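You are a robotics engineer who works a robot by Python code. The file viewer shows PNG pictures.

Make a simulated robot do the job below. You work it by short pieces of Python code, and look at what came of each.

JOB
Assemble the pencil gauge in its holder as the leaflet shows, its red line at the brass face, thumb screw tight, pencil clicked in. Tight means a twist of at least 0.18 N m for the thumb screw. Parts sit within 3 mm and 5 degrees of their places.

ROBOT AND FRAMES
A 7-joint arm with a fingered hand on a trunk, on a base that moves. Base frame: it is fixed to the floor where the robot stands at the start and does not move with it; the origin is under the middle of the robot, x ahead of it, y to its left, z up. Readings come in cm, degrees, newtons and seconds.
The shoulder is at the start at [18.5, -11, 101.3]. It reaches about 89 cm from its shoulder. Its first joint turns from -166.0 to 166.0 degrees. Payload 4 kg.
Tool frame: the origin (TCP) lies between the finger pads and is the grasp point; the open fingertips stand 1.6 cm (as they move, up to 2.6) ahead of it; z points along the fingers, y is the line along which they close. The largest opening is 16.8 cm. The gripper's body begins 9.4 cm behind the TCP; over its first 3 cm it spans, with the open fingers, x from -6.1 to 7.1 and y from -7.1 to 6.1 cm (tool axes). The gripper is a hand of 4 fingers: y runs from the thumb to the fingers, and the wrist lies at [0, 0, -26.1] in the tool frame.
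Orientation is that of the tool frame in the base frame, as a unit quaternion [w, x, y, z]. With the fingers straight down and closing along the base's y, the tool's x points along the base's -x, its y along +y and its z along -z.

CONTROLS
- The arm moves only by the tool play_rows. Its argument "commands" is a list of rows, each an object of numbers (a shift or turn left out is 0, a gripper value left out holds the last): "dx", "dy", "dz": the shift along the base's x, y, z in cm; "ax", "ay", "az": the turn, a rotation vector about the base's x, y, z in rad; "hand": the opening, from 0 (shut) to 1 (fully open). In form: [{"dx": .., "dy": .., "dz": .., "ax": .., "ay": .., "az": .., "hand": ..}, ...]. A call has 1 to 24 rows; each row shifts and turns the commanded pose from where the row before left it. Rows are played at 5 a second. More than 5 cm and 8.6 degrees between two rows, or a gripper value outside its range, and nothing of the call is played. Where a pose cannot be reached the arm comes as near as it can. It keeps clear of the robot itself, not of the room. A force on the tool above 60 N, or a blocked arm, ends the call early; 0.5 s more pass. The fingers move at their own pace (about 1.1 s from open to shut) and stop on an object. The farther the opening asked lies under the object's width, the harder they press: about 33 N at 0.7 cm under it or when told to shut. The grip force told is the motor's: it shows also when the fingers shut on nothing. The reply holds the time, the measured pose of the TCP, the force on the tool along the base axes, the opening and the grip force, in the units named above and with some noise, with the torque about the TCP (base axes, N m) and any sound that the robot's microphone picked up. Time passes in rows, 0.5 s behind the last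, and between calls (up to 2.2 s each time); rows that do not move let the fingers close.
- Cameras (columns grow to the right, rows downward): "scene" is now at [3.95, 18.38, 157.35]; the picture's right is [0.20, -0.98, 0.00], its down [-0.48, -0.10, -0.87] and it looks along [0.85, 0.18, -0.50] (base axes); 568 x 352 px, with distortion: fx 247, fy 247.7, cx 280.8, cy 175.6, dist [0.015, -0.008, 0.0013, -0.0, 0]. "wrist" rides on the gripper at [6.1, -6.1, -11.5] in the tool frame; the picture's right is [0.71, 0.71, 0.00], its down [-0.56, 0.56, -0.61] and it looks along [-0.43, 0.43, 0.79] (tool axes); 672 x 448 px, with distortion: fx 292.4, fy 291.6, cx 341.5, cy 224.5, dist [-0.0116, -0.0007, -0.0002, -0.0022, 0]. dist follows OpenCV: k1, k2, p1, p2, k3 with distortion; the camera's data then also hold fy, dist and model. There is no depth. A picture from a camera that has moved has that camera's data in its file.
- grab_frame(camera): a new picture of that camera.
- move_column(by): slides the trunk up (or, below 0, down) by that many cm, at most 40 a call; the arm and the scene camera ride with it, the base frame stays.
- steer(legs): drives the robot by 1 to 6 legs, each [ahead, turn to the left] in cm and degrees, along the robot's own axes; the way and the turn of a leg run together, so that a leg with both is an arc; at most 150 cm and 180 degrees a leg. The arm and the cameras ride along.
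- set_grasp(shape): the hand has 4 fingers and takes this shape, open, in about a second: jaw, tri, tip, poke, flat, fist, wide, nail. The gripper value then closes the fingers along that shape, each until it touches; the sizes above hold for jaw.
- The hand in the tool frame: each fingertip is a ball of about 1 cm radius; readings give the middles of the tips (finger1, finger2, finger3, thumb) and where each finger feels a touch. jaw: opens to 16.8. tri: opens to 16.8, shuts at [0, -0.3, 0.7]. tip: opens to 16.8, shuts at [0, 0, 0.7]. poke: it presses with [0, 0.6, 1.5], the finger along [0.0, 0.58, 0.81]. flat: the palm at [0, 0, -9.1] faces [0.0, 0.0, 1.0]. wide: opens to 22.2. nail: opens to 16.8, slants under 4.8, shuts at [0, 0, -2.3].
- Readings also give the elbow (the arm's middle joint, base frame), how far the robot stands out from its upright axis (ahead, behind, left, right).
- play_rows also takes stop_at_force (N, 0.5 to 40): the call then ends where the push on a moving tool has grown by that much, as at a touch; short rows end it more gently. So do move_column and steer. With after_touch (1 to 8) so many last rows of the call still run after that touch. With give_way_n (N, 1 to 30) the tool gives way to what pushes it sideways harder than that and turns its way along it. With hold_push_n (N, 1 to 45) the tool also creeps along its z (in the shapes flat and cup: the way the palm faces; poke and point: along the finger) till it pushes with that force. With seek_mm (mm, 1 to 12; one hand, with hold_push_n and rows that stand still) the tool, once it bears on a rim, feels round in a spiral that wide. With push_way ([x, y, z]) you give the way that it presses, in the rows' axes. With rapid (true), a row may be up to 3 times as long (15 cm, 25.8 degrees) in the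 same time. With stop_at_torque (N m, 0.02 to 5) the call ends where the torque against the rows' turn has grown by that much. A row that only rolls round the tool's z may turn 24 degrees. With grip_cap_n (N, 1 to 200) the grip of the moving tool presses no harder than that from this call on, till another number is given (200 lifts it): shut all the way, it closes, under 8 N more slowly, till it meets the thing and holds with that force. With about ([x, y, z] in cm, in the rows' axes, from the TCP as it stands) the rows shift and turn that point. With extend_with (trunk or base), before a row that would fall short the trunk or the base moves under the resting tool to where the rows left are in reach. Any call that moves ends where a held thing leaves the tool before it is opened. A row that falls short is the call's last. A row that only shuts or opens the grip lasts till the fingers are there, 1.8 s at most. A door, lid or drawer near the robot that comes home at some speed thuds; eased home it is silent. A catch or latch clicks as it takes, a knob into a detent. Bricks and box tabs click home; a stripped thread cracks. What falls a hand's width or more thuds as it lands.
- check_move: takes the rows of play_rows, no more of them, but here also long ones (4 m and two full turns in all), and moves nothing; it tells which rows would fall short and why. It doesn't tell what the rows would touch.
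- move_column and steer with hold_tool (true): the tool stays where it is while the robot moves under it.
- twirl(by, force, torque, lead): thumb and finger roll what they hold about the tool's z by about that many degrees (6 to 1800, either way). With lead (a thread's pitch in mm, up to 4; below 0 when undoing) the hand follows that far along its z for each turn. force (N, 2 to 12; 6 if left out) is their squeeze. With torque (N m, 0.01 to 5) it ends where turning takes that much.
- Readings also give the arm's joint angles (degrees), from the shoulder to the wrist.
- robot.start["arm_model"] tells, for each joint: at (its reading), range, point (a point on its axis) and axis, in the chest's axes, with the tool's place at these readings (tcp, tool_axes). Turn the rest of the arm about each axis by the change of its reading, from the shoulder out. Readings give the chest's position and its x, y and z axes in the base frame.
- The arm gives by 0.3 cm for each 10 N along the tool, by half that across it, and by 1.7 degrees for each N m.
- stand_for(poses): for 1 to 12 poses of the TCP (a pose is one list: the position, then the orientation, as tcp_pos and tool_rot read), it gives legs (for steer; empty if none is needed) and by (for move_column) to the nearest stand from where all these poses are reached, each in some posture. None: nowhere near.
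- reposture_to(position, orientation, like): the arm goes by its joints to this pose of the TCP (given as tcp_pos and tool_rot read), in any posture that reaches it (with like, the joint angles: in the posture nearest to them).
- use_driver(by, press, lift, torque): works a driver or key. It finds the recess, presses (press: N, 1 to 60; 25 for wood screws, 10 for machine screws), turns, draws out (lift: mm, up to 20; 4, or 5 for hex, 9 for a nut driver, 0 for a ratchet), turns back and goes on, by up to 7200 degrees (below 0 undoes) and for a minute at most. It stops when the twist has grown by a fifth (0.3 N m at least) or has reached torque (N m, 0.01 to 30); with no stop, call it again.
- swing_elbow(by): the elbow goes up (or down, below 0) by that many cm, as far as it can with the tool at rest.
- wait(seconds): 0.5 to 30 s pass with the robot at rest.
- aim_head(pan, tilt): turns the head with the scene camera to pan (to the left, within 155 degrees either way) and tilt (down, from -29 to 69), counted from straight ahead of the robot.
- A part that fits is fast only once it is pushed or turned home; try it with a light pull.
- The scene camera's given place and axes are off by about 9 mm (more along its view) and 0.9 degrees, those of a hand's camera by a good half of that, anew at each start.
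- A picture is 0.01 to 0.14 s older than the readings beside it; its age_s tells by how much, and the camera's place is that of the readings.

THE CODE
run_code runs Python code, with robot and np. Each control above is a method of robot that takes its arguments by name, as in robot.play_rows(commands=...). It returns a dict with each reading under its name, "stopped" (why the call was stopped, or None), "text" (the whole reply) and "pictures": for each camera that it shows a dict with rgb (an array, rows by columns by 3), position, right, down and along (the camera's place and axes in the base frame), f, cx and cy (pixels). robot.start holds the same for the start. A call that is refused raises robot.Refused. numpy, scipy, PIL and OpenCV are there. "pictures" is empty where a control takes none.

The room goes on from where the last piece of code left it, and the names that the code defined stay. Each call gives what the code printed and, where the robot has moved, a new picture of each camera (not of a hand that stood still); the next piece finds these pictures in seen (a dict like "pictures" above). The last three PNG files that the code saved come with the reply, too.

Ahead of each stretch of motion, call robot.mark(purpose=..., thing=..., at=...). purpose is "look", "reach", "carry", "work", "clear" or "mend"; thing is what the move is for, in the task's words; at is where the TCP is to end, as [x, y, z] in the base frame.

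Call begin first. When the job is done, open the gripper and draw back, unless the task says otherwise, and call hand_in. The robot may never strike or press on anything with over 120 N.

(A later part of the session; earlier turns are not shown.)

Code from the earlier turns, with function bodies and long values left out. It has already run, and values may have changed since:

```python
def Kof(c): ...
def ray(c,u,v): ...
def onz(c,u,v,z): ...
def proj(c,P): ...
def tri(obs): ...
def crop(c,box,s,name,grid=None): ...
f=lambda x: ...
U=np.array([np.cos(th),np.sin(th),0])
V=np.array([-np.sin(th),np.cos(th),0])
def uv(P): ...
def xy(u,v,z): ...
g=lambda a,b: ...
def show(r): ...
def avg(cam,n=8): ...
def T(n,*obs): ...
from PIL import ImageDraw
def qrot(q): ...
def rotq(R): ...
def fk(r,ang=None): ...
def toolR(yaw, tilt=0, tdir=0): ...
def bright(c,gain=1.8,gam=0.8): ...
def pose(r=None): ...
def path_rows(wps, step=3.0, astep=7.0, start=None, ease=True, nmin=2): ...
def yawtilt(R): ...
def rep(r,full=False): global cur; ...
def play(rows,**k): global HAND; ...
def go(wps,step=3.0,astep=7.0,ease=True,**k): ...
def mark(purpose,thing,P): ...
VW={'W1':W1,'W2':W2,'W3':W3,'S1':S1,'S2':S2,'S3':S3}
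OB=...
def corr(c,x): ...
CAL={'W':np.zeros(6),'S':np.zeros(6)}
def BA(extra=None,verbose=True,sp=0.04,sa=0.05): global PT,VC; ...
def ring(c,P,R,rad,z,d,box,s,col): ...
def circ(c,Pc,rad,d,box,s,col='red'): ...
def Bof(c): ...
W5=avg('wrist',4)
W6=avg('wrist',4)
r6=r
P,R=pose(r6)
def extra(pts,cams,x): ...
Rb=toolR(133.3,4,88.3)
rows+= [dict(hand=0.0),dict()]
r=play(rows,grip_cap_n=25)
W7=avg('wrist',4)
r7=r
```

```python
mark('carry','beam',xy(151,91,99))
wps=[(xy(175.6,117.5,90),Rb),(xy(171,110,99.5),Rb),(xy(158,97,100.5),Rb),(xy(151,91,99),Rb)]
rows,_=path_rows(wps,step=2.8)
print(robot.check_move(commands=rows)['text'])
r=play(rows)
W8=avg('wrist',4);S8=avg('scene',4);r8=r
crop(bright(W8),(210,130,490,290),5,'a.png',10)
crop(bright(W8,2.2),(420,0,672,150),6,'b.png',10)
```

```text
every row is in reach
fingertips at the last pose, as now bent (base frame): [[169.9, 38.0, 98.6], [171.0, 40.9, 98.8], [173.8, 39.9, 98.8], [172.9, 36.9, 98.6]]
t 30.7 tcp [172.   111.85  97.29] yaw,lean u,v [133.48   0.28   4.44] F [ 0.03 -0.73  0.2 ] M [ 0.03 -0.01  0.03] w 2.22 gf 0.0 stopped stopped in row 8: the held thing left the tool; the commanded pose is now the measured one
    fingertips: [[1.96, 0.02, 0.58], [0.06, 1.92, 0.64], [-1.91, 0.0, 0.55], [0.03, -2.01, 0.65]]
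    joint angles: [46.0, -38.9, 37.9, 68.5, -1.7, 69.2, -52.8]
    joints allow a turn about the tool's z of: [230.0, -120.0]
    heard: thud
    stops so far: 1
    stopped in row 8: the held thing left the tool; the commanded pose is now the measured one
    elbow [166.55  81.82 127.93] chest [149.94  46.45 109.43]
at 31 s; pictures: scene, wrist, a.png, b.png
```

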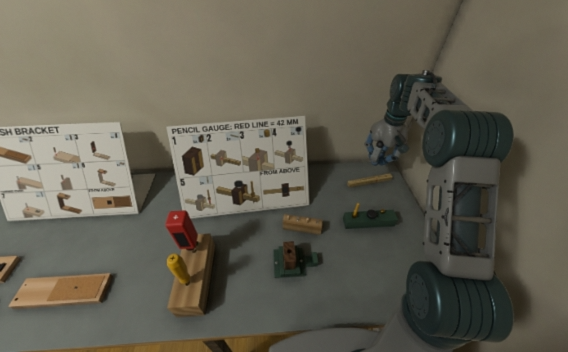

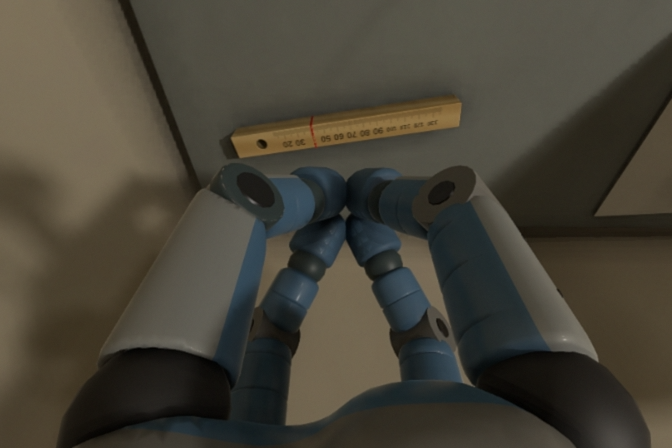

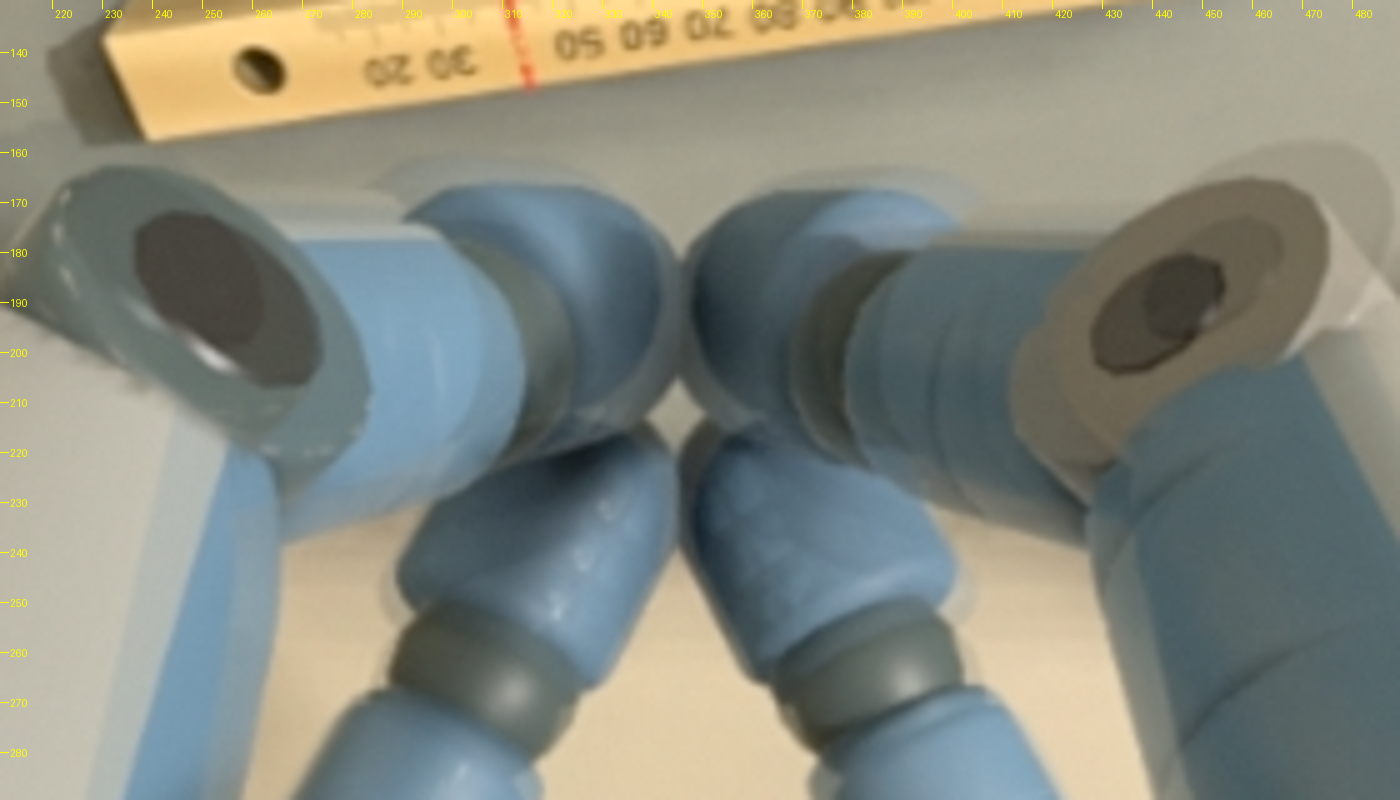

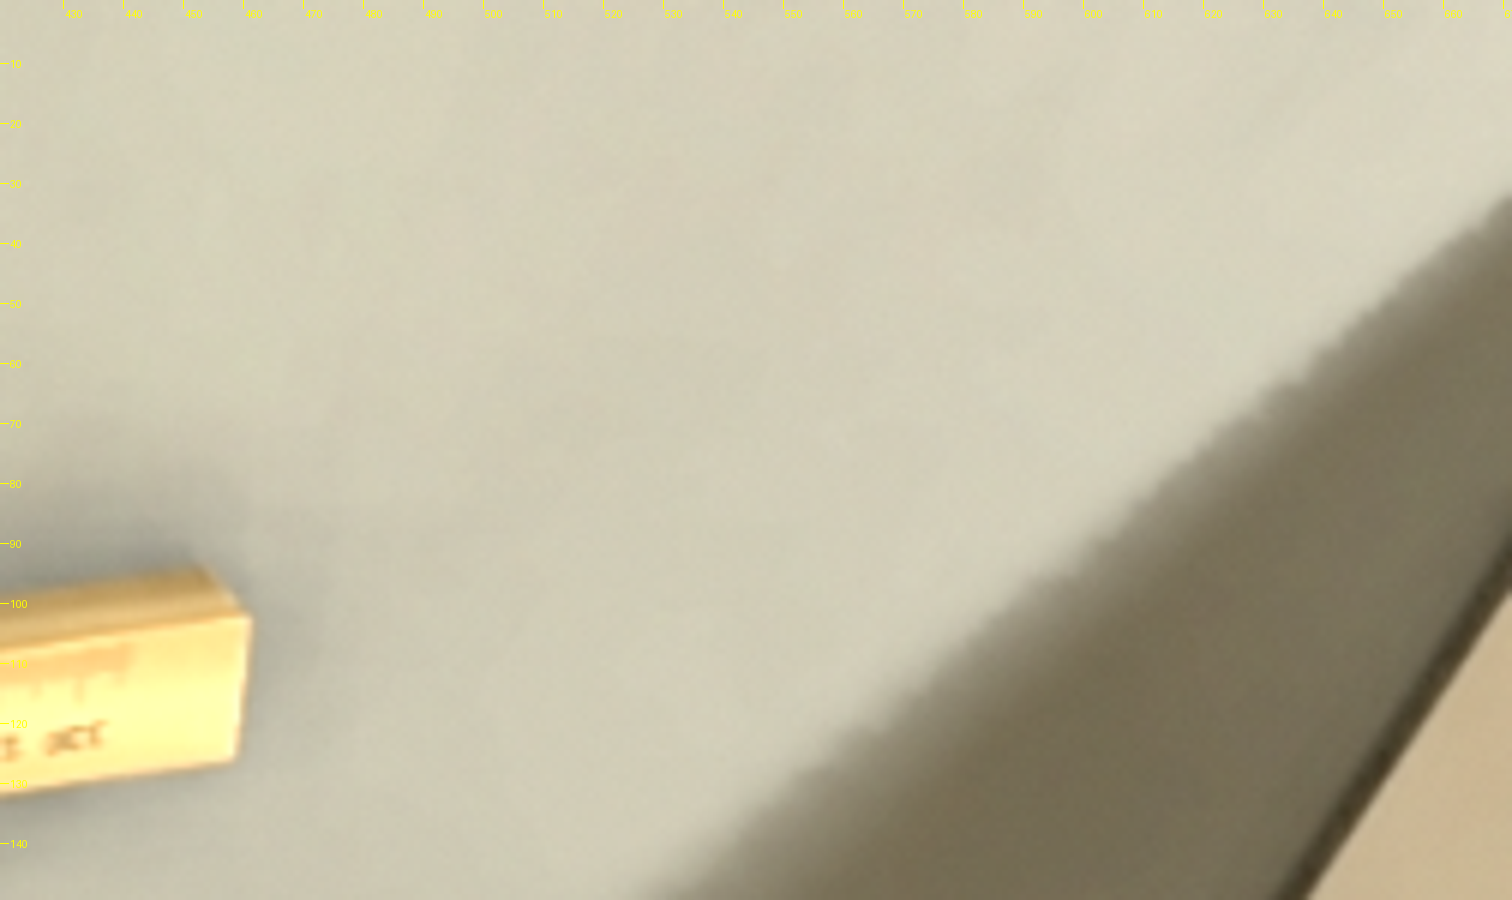

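```python
W8=avg('wrist',4);S8=avg('scene',4)
c=corr(W7,CAL['W']);P,R=pose(r7)
print('tips',[uv(P+R@np.array(t)) for t in r7['fingertips']])
print('touch',[uv(P+R@np.array(t)) for t in r7['touch']])
for z in (86.97,87.1,87.3):
    q=[uv(onz(c,*px,z)) for px in [(303.2,214),(385.8,215.5),(345,202.4),(345,230.8)]];print(z,q,np.linalg.norm(q[0]-q[1]))
print(uv(onz(c,345,182.4,85.1)))
crop(bright(W8,1.5),(215,80,475,175),6,'a.png',10)
print(uv(W8['position']))
```

```text
tips [array([174.44, 117.7 ,  86.5 ]), array([174.49, 120.8 ,  86.87]), array([177.4 , 120.66,  86.8 ]), array([177.53, 117.54,  86.55])]
touch [array([174.35, 118.28,  86.57]), array([174.35, 120.13,  86.78]), array([177.4 , 119.93,  86.74]), array([177.6 , 118.2 ,  86.57])]
86.97 [array([177.92, 119.15,  86.97]), array([173.94, 119.33,  86.97]), array([175.91, 118.49,  86.97]), array([175.93, 120.3 ,  86.97])] 3.983652400529975
87.1 [array([177.9 , 119.04,  87.1 ]), array([173.97, 119.22,  87.1 ]), array([175.9 , 118.39,  87.1 ]), array([175.93, 120.18,  87.1 ])] 3.935700007343709
87.3 [array([177.86, 118.87,  87.3 ]), array([174.  , 119.05,  87.3 ]), array([175.9 , 118.23,  87.3 ]), array([175.93, 119.99,  87.3 ])] 3.8619270947494706
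[175.89 118.63  85.1 ]
[171.77 102.36 108.01]
at 31 s; pictures: a.png
```

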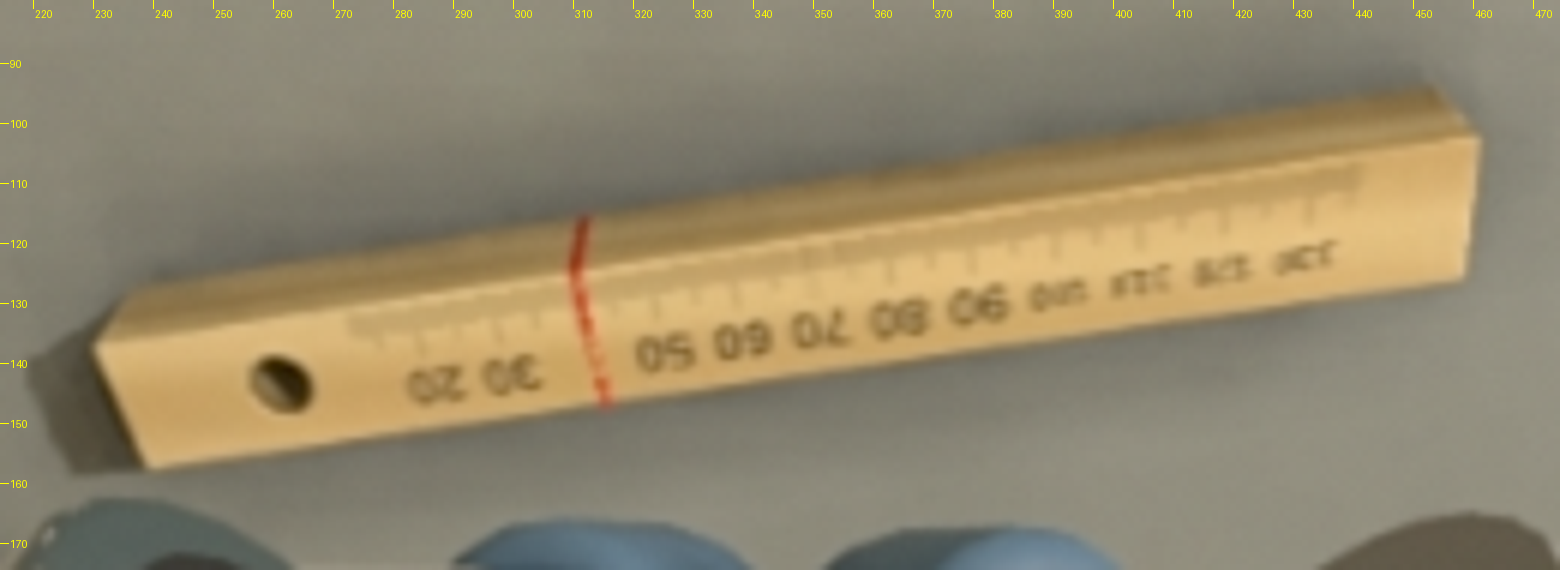

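```python
c=corr(W8,CAL['W'])
def pk(X,Y,box,s): return (box[0]+X/s-.5,box[1]+Y/s-.5)
bx=(215,80)
for z in (86.9,87.1):
    q={n:uv(onz(c,*pk(X,Y,bx,6),z)) for n,(X,Y) in dict(nr=(93,346),fr=(147,471),nl=(1481,135),fl=(1466,280),hole=(282,384),rn=(575,272),rf=(607,408)).items()}
    print(z,q)
    print(' len',np.linalg.norm(q['nr']-q['nl']),np.linalg.norm(q['fr']-q['fl']),'w',np.linalg.norm(q['nr']-q['fr']),np.linalg.norm(q['nl']-q['fl']),'hole-red',np.linalg.norm(q['hole']-(q['rn']+q['rf'])/2))
    e=(q['nr']+q['fr'])/2-(q['nl']+q['fl'])/2;print(' yaw',np.degrees(np.arctan2(e[1],e[0])),'ctr',(q['nr']+q['fr']+q['nl']+q['fl'])/4)
print([uv(onz(c,*pk(X,Y,bx,6),85.1)) for X,Y in [(586,215),(1433,85),(135,287)]])
```

```text
86.9 {'nr': array([180.93, 112.53,  86.9 ]), 'fr': array([180.7 , 114.33,  86.9 ]), 'nl': array([163.87, 110.2 ,  86.9 ]), 'fl': array([163.61, 111.97,  86.9 ]), 'hole': array([178.62, 113.11,  86.9 ]), 'rn': array([174.68, 111.68,  86.9 ]), 'rf': array([174.44, 113.53,  86.9 ])}
 len 17.225126627880464 17.251190461159496 w 1.8139218764260905 1.7942135431511044 hole-red 4.094095549116971
 yaw 7.831122637700003 ctr [172.28 112.26  86.9 ]
87.1 {'nr': array([180.85, 112.44,  87.1 ]), 'fr': array([180.62, 114.22,  87.1 ]), 'nl': array([163.94, 110.13,  87.1 ]), 'fl': array([163.69, 111.88,  87.1 ]), 'hole': array([178.56, 113.01,  87.1 ]), 'rn': array([174.66, 111.6 ,  87.1 ]), 'rf': array([174.41, 113.42,  87.1 ])}
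 len 17.0615661463988 17.087382491620836 w 1.7966978558491973 1.7771766622422633 hole-red 4.055220233207158
 yaw 7.831122637700005 ctr [172.28 112.17  87.1 ]
[array([174.69, 111.68,  85.1 ]), array([163.92, 110.21,  85.1 ]), array([180.88, 112.54,  85.1 ])]
at 31 s; pictures: none, as the robot has not moved
```

```python
cur=robot.wait(seconds=0.5)
Rb=toolR(135+7.8)
G=xy(173.6,112.46,86.8)
mark('mend','beam',G)
HAND=0.1
r=go([(G+[0,0,5],Rb,0.32),(G+[0,0,1.9],Rb,0.32)],step=2.0)
W9=avg('wrist',3);r9=r
c=corr(W9,CAL['W'])
im=crop(bright(c),(200,130,480,310),5,'a.png',10);d=ImageDraw.Draw(im)
for q in [(174.68,111.68,86.9),(174.44,113.53,86.9),(174.69,111.68,85.1),(178.62,113.11,86.9)]:
    q=(proj(c,xy(*q))[0]+.5-np.array([200,130]))*5;d.ellipse([q[0]-3,q[1]-3,q[0]+3,q[1]+3],fill='blue')
im.save('a.png')
```

```text
t 33.7 tcp [173.61 112.55  88.61] yaw,lean u,v [142.85  -0.12  -0.23] F [-0.35 -0.54  0.3 ] M [-0.01 -0.03  0.01] w 5.32 gf 0.1 stopped None
    fingertips: [[3.61, -0.02, 0.66], [0.06, 3.63, 0.68], [-3.57, 0.07, 0.67], [-0.02, -3.72, 0.72]]
    joint angles: [43.5, -34.8, 50.3, 64.0, -0.3, 65.9, -65.1]
    joints allow a turn about the tool's z of: [250.0, -110.0]
    stops so far: 1
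    elbow [167.73  85.61 123.47] chest [149.96  46.5  109.43]
at 34 s; pictures: scene, wrist, a.png
```

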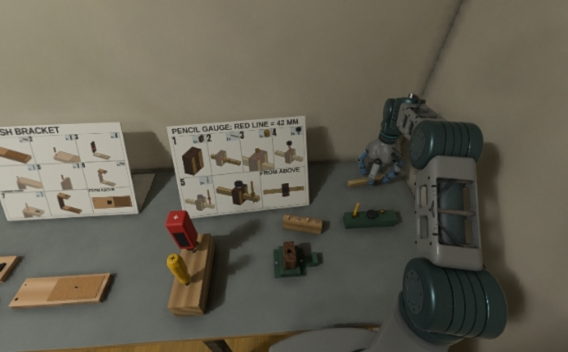

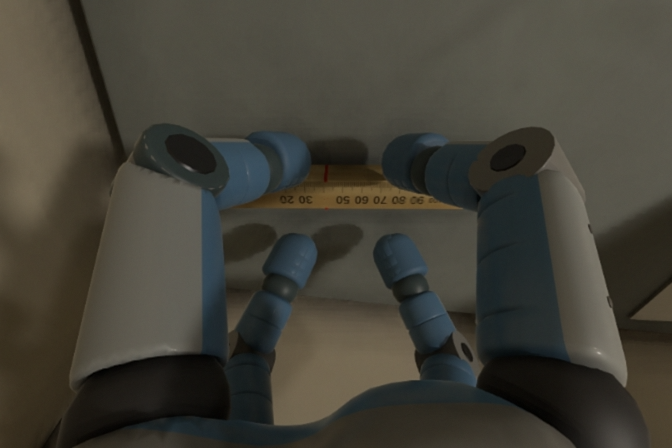

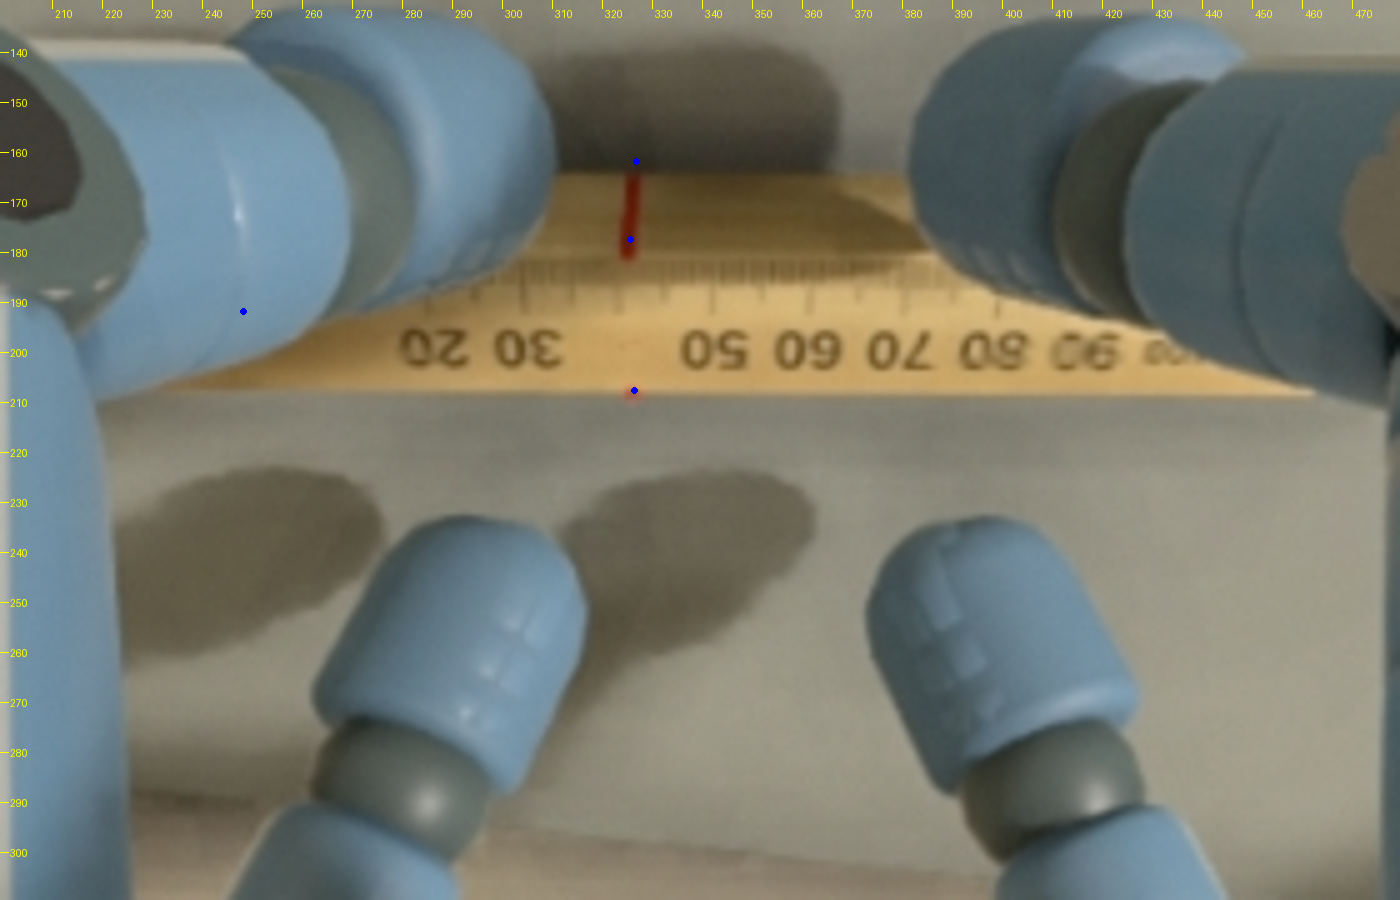

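```python
r=play([dict(dz=-0.7,hand=0.29),dict(dz=-0.6),dict(dz=-0.25),dict(dz=-0.2),dict(dz=-0.2),dict(dz=-0.15)],stop_at_force=3)
P,R=pose();print([uv(P+R@np.array(t)) for t in r['fingertips']])
```

```text
t 35.7 tcp [173.48 112.43  86.83] yaw,lean u,v [142.74  -0.03  -0.16] F [-0.7  -0.12  0.3 ] M [-0.02 -0.03 -0.01] w 4.86 gf 0.1 stopped stopped in row 6: the force on the tool changed by as much as was asked; the commanded pose now lies on the row's line, as far along as the tool got
    fingertips: [[3.4, 0.05, 0.6], [0.0, 3.28, 0.65], [-3.32, 0.02, 0.65], [0.15, -3.4, 0.74]]
    touch: [-, -, -, [-0.41, -3.42, 1.81]]
    joint angles: [43.7, -35.1, 51.8, 65.3, -0.3, 63.0, -65.1]
    joints allow a turn about the tool's z of: [250.0, -110.0]
    stops so far: 1
    stopped in row 6: the force on the tool changed by as much as was asked; the commanded pose now lies on the row's line, as far along as the tool got
    elbow [167.83  85.75 122.87] chest [149.97  46.51 109.43]
[array([171.38, 109.75,  86.24]), array([170.87, 114.41,  86.18]), array([175.48, 115.08,  86.17]), array([176.1 , 110.25,  86.09])]
at 36 s; pictures: scene, wrist
```

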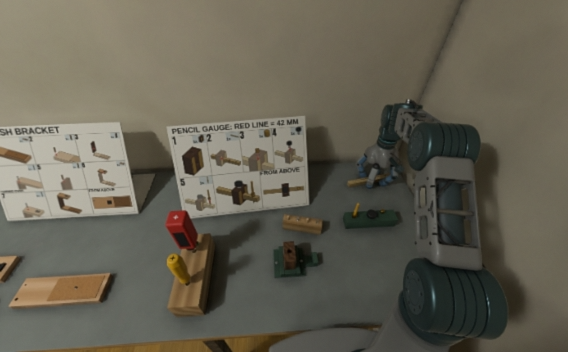

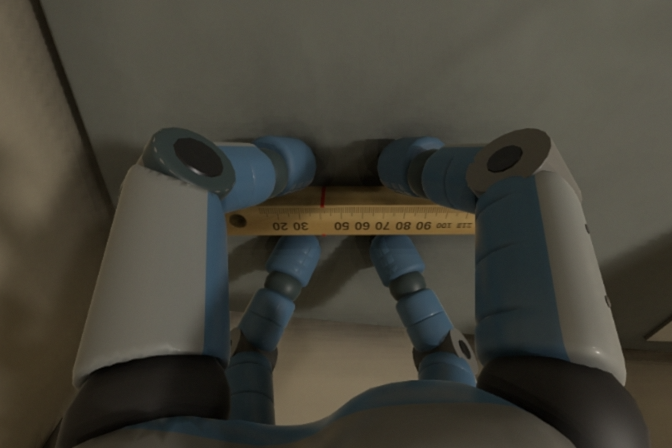

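```python
W10=avg('wrist',3);r10=r
def duv(du=0,dv=0,dz=0,**k):
    d=du*U+dv*V; return dict(dx=float(d[0]),dy=float(d[1]),dz=float(dz),**k)
r=play([duv(0,0.05,-0.05,hand=0.22),duv(0,0,-0.1,hand=0.0),duv(0,0,-0.1),dict(),dict()],grip_cap_n=15)
P,R=pose();print([uv(P+R@np.array(t)) for t in r['fingertips']]);print([uv(P+R@np.array(t)) for t in r['touch'] if t is not None and not isinstance(t,str)])
W11=avg('wrist',3);r11=r
crop(bright(W11),(210,130,490,290),5,'a.png',10)
```

```text
t 37.2 tcp [173.55 112.4   86.68] yaw,lean u,v [142.74  -0.09  -0.07] F [ 0.54 -0.35  1.9 ] M [ 0.    0.02 -0.01] w 3.82 gf 15.2 stopped None
    mean force: [0.51, -0.91, 1.78]
    fingertips: [[2.33, -0.02, 0.37], [0.0, 2.22, 0.44], [-2.16, -0.13, 0.36], [0.02, -2.18, 0.43]]
    touch: [[1.74, 0.46, 0.34], [0.47, 1.73, 0.35], [-1.71, -0.5, 0.41], [-0.54, -1.75, 0.4]]
    joint angles: [43.5, -34.8, 52.2, 65.0, -0.3, 63.0, -65.1]
    joints allow a turn about the tool's z of: [250.0, -110.0]
    stops so far: 1
    elbow [167.85  86.19 122.62] chest [149.96  46.5  109.43]
[array([172.15, 110.53,  86.31]), array([171.78, 113.74,  86.24]), array([174.96, 114.04,  86.32]), array([175.27, 111.06,  86.25])]
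[array([172.13, 111.29,  86.34]), array([171.88, 113.07,  86.33]), array([174.98, 113.45,  86.27]), array([175.26, 111.77,  86.28])]
at 37 s; pictures: scene, wrist, a.png
```

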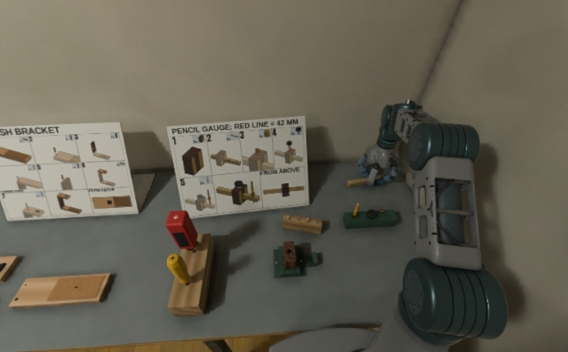

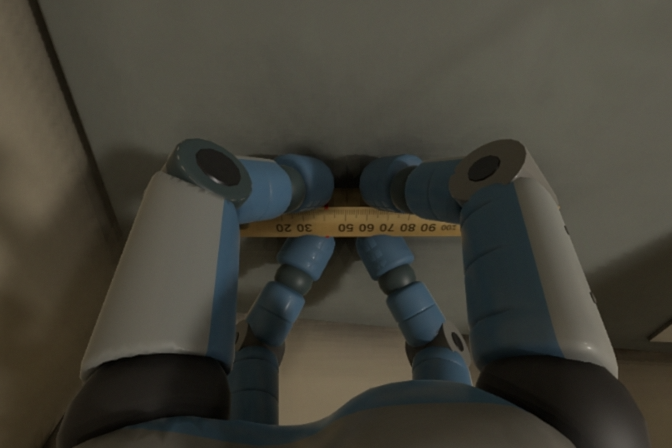

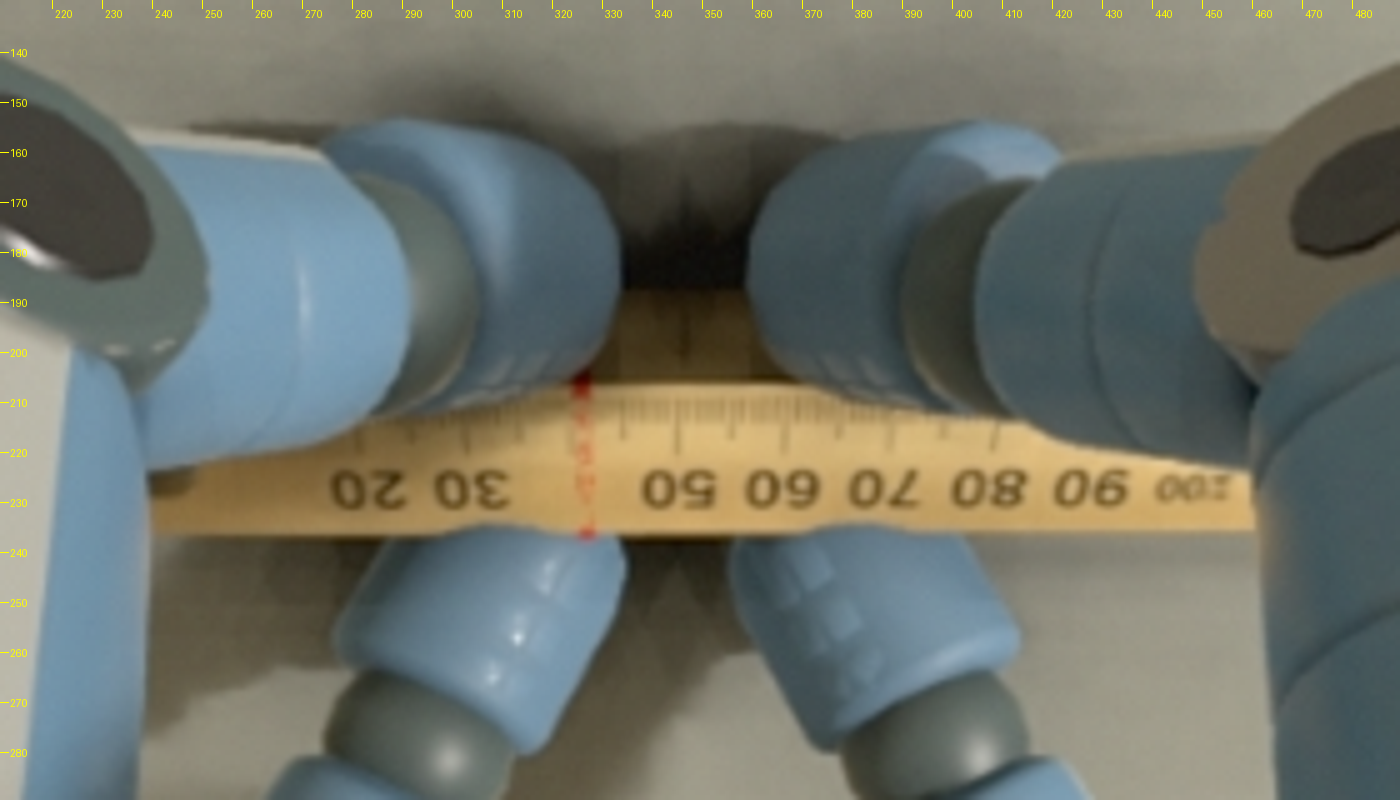

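```python
mark('carry','beam',xy(151,91,99))
r=play([dict(dz=0.4),dict(dz=0.7),dict(dz=0.9)])
Wa=robot.grab_frame(camera='wrist')['pictures']['wrist']
W12=avg('wrist',3);r12=r
def edge_y(c,x0,x1,y0,y1):
    a=np.array(c['rgb'],float)[y0:y1,x0:x1];s=(a[...,0]-a[...,2]).mean(1);g_=np.abs(np.diff(s));i=int(np.argmax(g_));lo,hi=max(0,i-2),i+3
    return y0+.5+float((g_[lo:hi]*np.arange(len(g_))[lo:hi]).sum()/g_[lo:hi].sum())
def far_edge(c): return np.array([edge_y(c,x,x+10,226,250) for x in (245,265,340,415,445)])
for cc in (W11,Wa,W12): print(far_edge(cc))
crop(bright(W12),(210,130,490,290),5,'a.png',10)
```

```text
t 38.2 tcp [173.68 112.51  88.55] yaw,lean u,v [142.74  -0.03  -0.16] F [-0.13 -0.25 -0.3 ] M [-0.05 -0.02 -0.02] w 3.81 gf 15.6 stopped None
    fingertips: [[2.33, -0.02, 0.37], [0.0, 2.22, 0.44], [-2.16, -0.13, 0.36], [0.02, -2.18, 0.43]]
    touch: [[1.81, 0.46, 0.28], [0.56, 1.71, 0.35], [-1.67, -0.44, 0.41], [-0.46, -1.8, 0.39]]
    joint angles: [43.2, -34.3, 50.3, 64.5, -0.3, 65.4, -65.4]
    joints allow a turn about the tool's z of: [250.0, -110.0]
    stops so far: 1
    elbow [167.52  85.56 123.12] chest [149.97  46.52 109.43]
[236.43 236.6  236.44 235.77 235.68]
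[236.54 236.56 235.88 235.52 235.31]
[236.56 236.53 235.86 235.49 235.33]
at 38 s; pictures: scene, wrist, a.png
```

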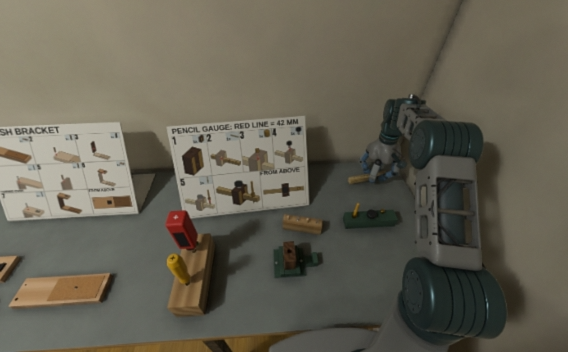

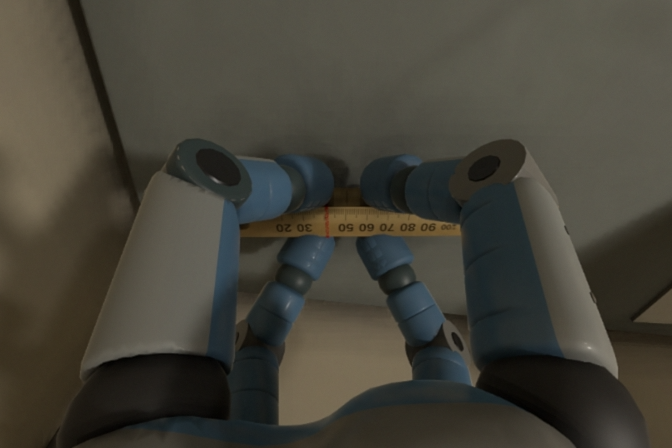

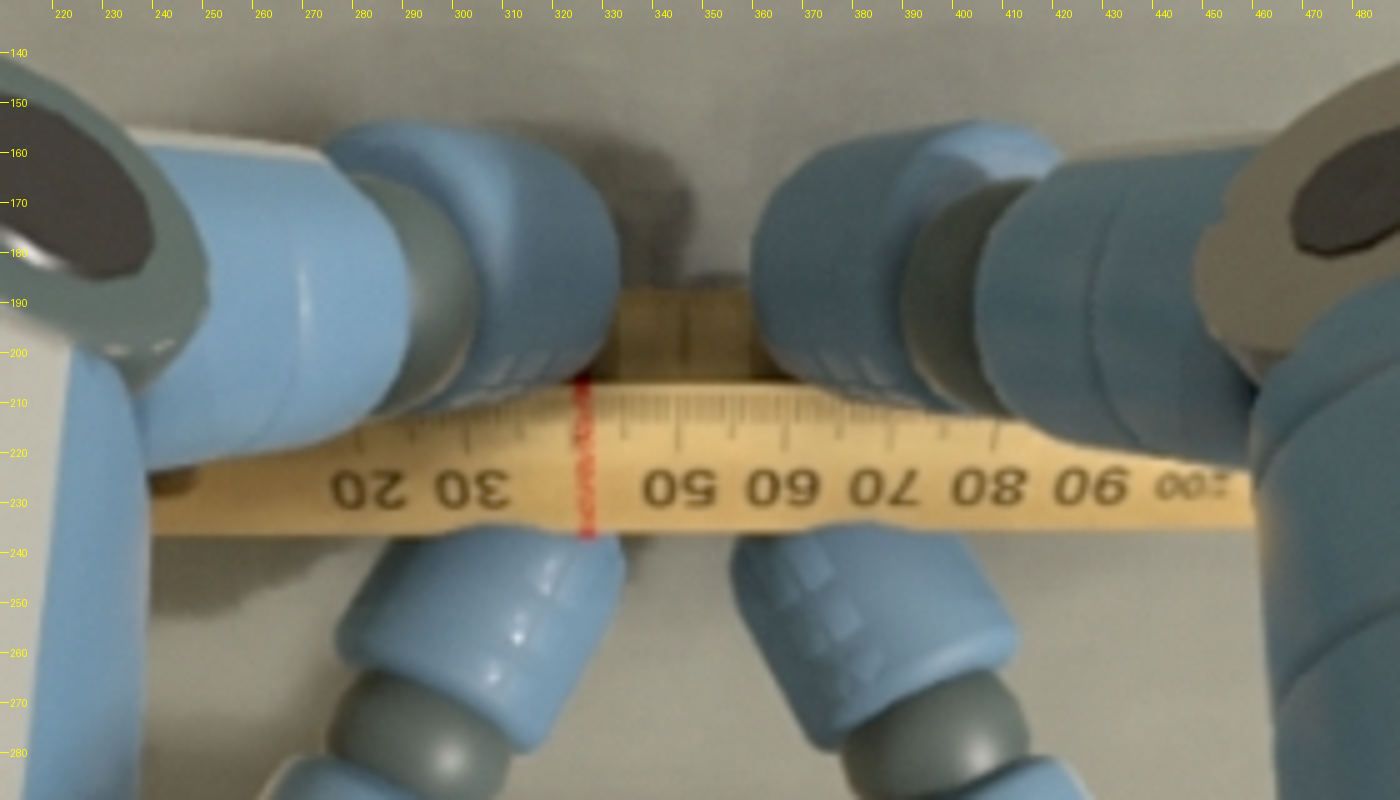

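```python
Ri=toolR(133.5)
wps=[(xy(171.5,109,96),None),(xy(167,104,99),None),(xy(157,95.5,99),Ri),(xy(151,90.5,98),Ri)]
r=go(wps,step=2.2)
W13=avg('wrist',3);S13=avg('scene',4);r13=r
print(far_edge(W13))
crop(bright(W13,2.2),(440,0,672,140),6.5,'b.png',10)
crop(bright(S13,1.8),(260,170,400,290),9,'a.png',10)
```

```text
t 42.5 tcp [150.77  90.18  98.06] yaw,lean u,v [133.26   0.06  -0.1 ] F [-0.06  0.19 -0.7 ] M [ 0.02 -0.02  0.02] w 3.81 gf 14.8 stopped None
    fingertips: [[2.33, -0.02, 0.37], [0.0, 2.22, 0.44], [-2.16, -0.13, 0.36], [0.02, -2.18, 0.43]]
    touch: [[1.84, 0.5, 0.32], [0.53, 1.73, 0.43], [-1.73, -0.54, 0.4], [-0.51, -1.75, 0.33]]
    joint angles: [43.5, -71.6, -2.1, 122.9, 0.1, 59.2, -19.2]
    joints allow a turn about the tool's z of: [190.0, -150.0]
    stops so far: 1
    elbow [161.6   66.15 135.49] chest [149.97  46.52 109.43]
[236.46 236.13 235.93 235.64 235.43]
at 42 s; pictures: scene, wrist, b.png, a.png
```

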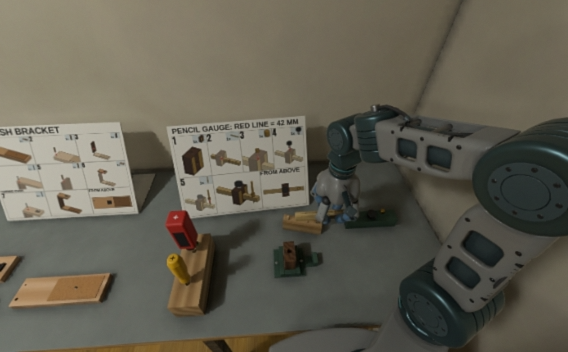

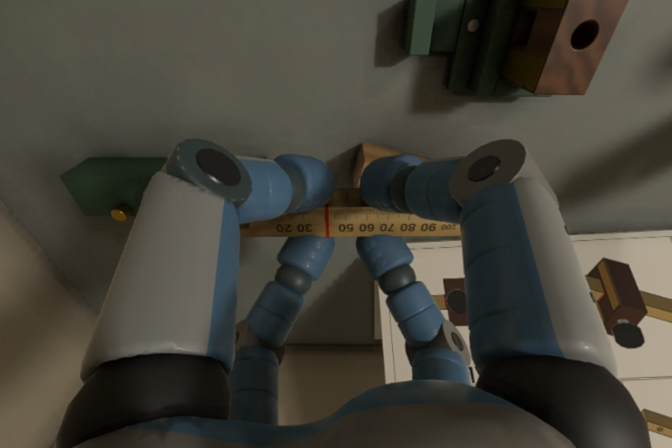

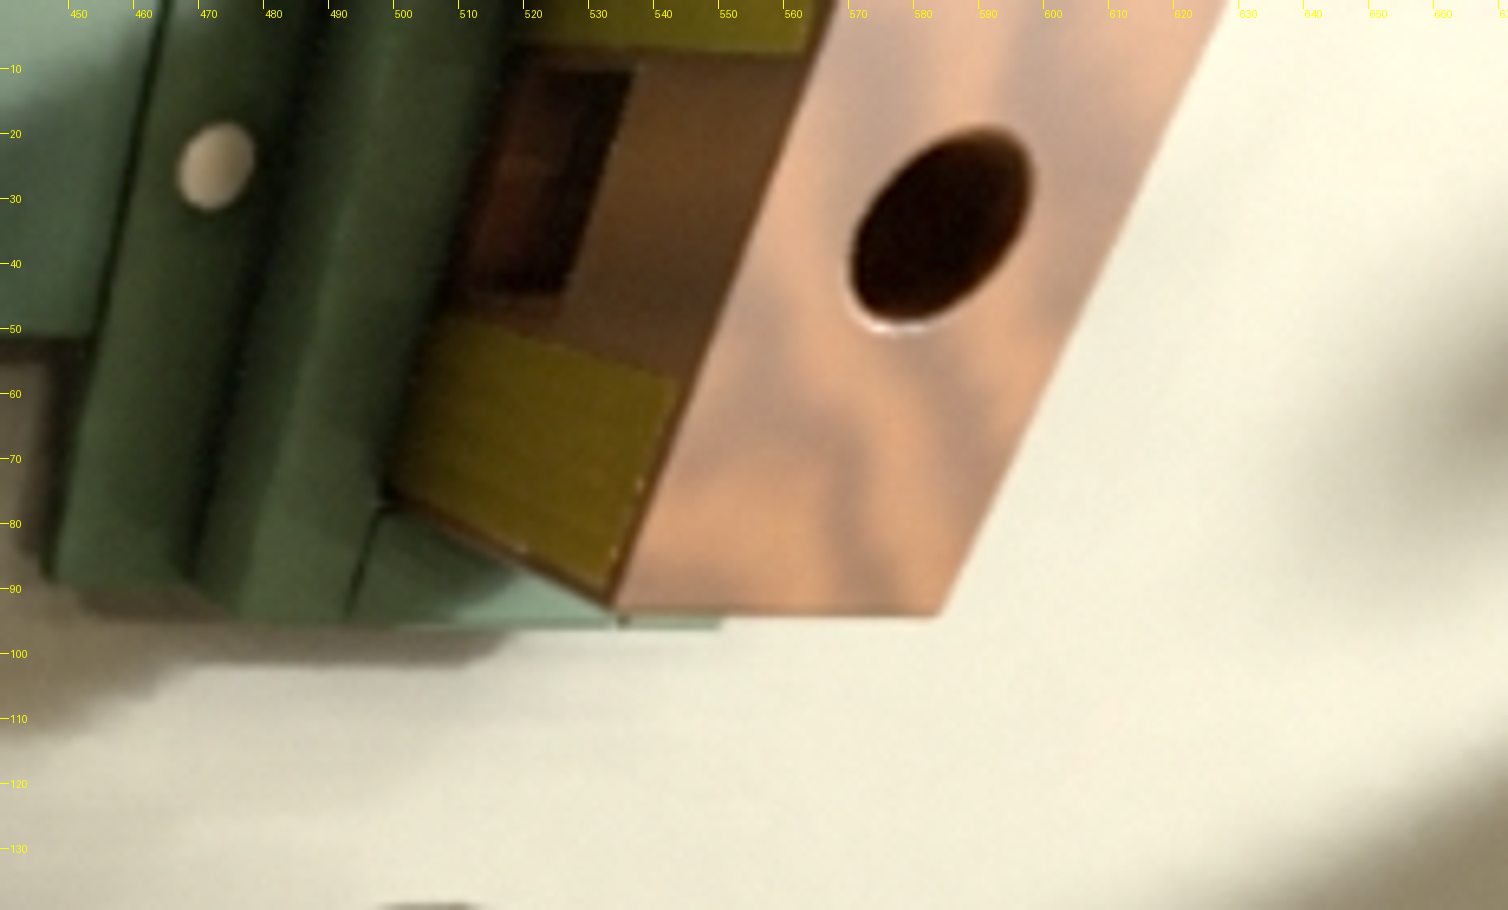

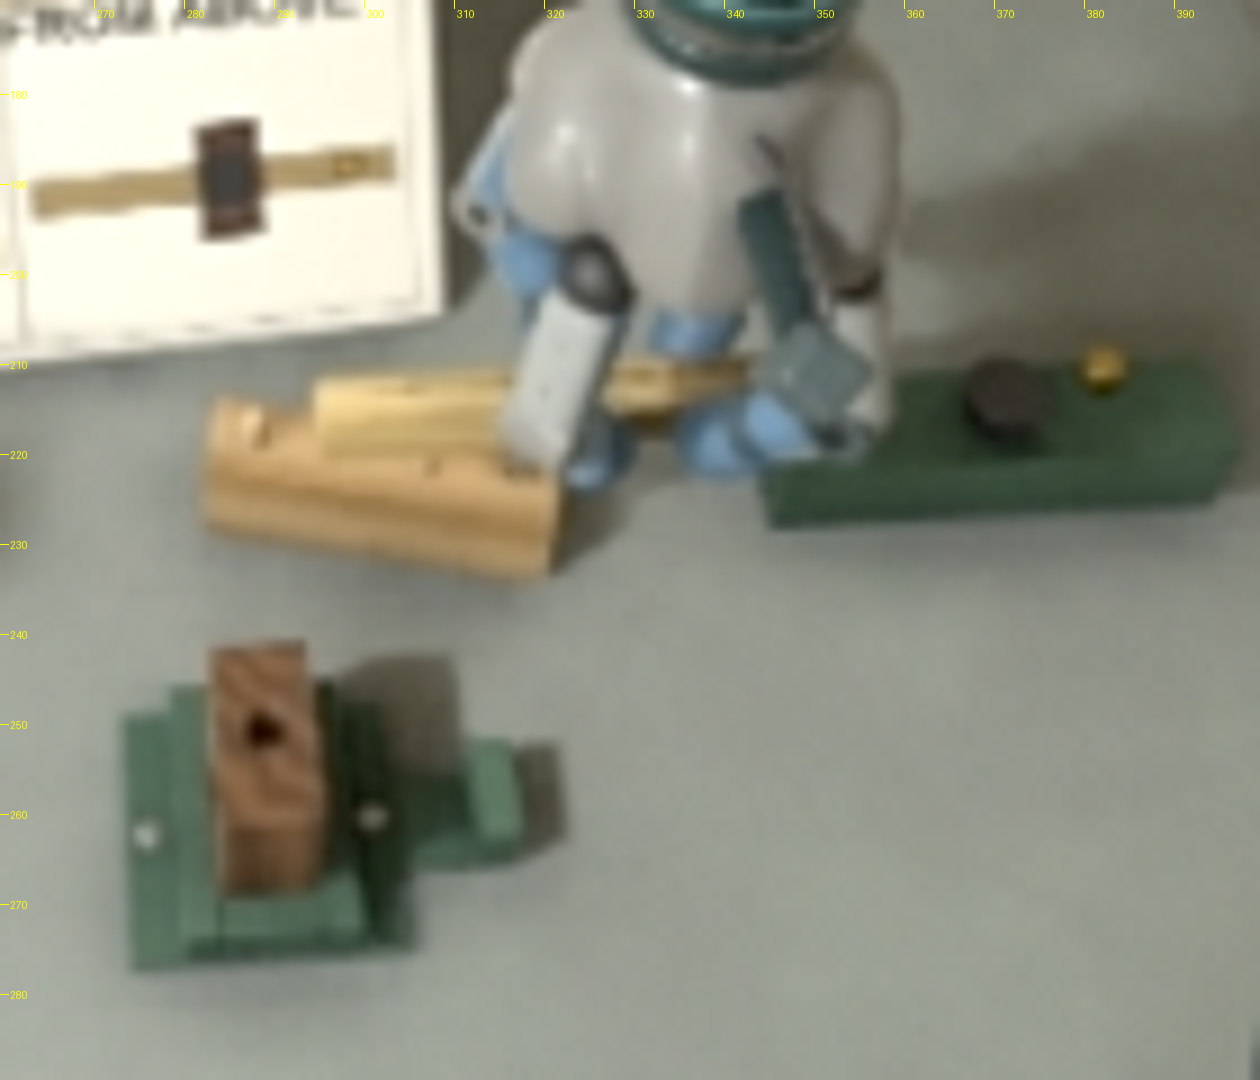

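```python
W13=avg('wrist',10)
crop(bright(W13,4,0.7),(495,0,555,70),15,'a.png',5)
crop(bright(W13,3),(395,0,485,70),13,'b.png',5)
crop(bright(avg('wrist',1),2),(50,150,150,230),10,'c.png',10)
```

```text
at 42 s; pictures: a.png, b.png, c.png
```

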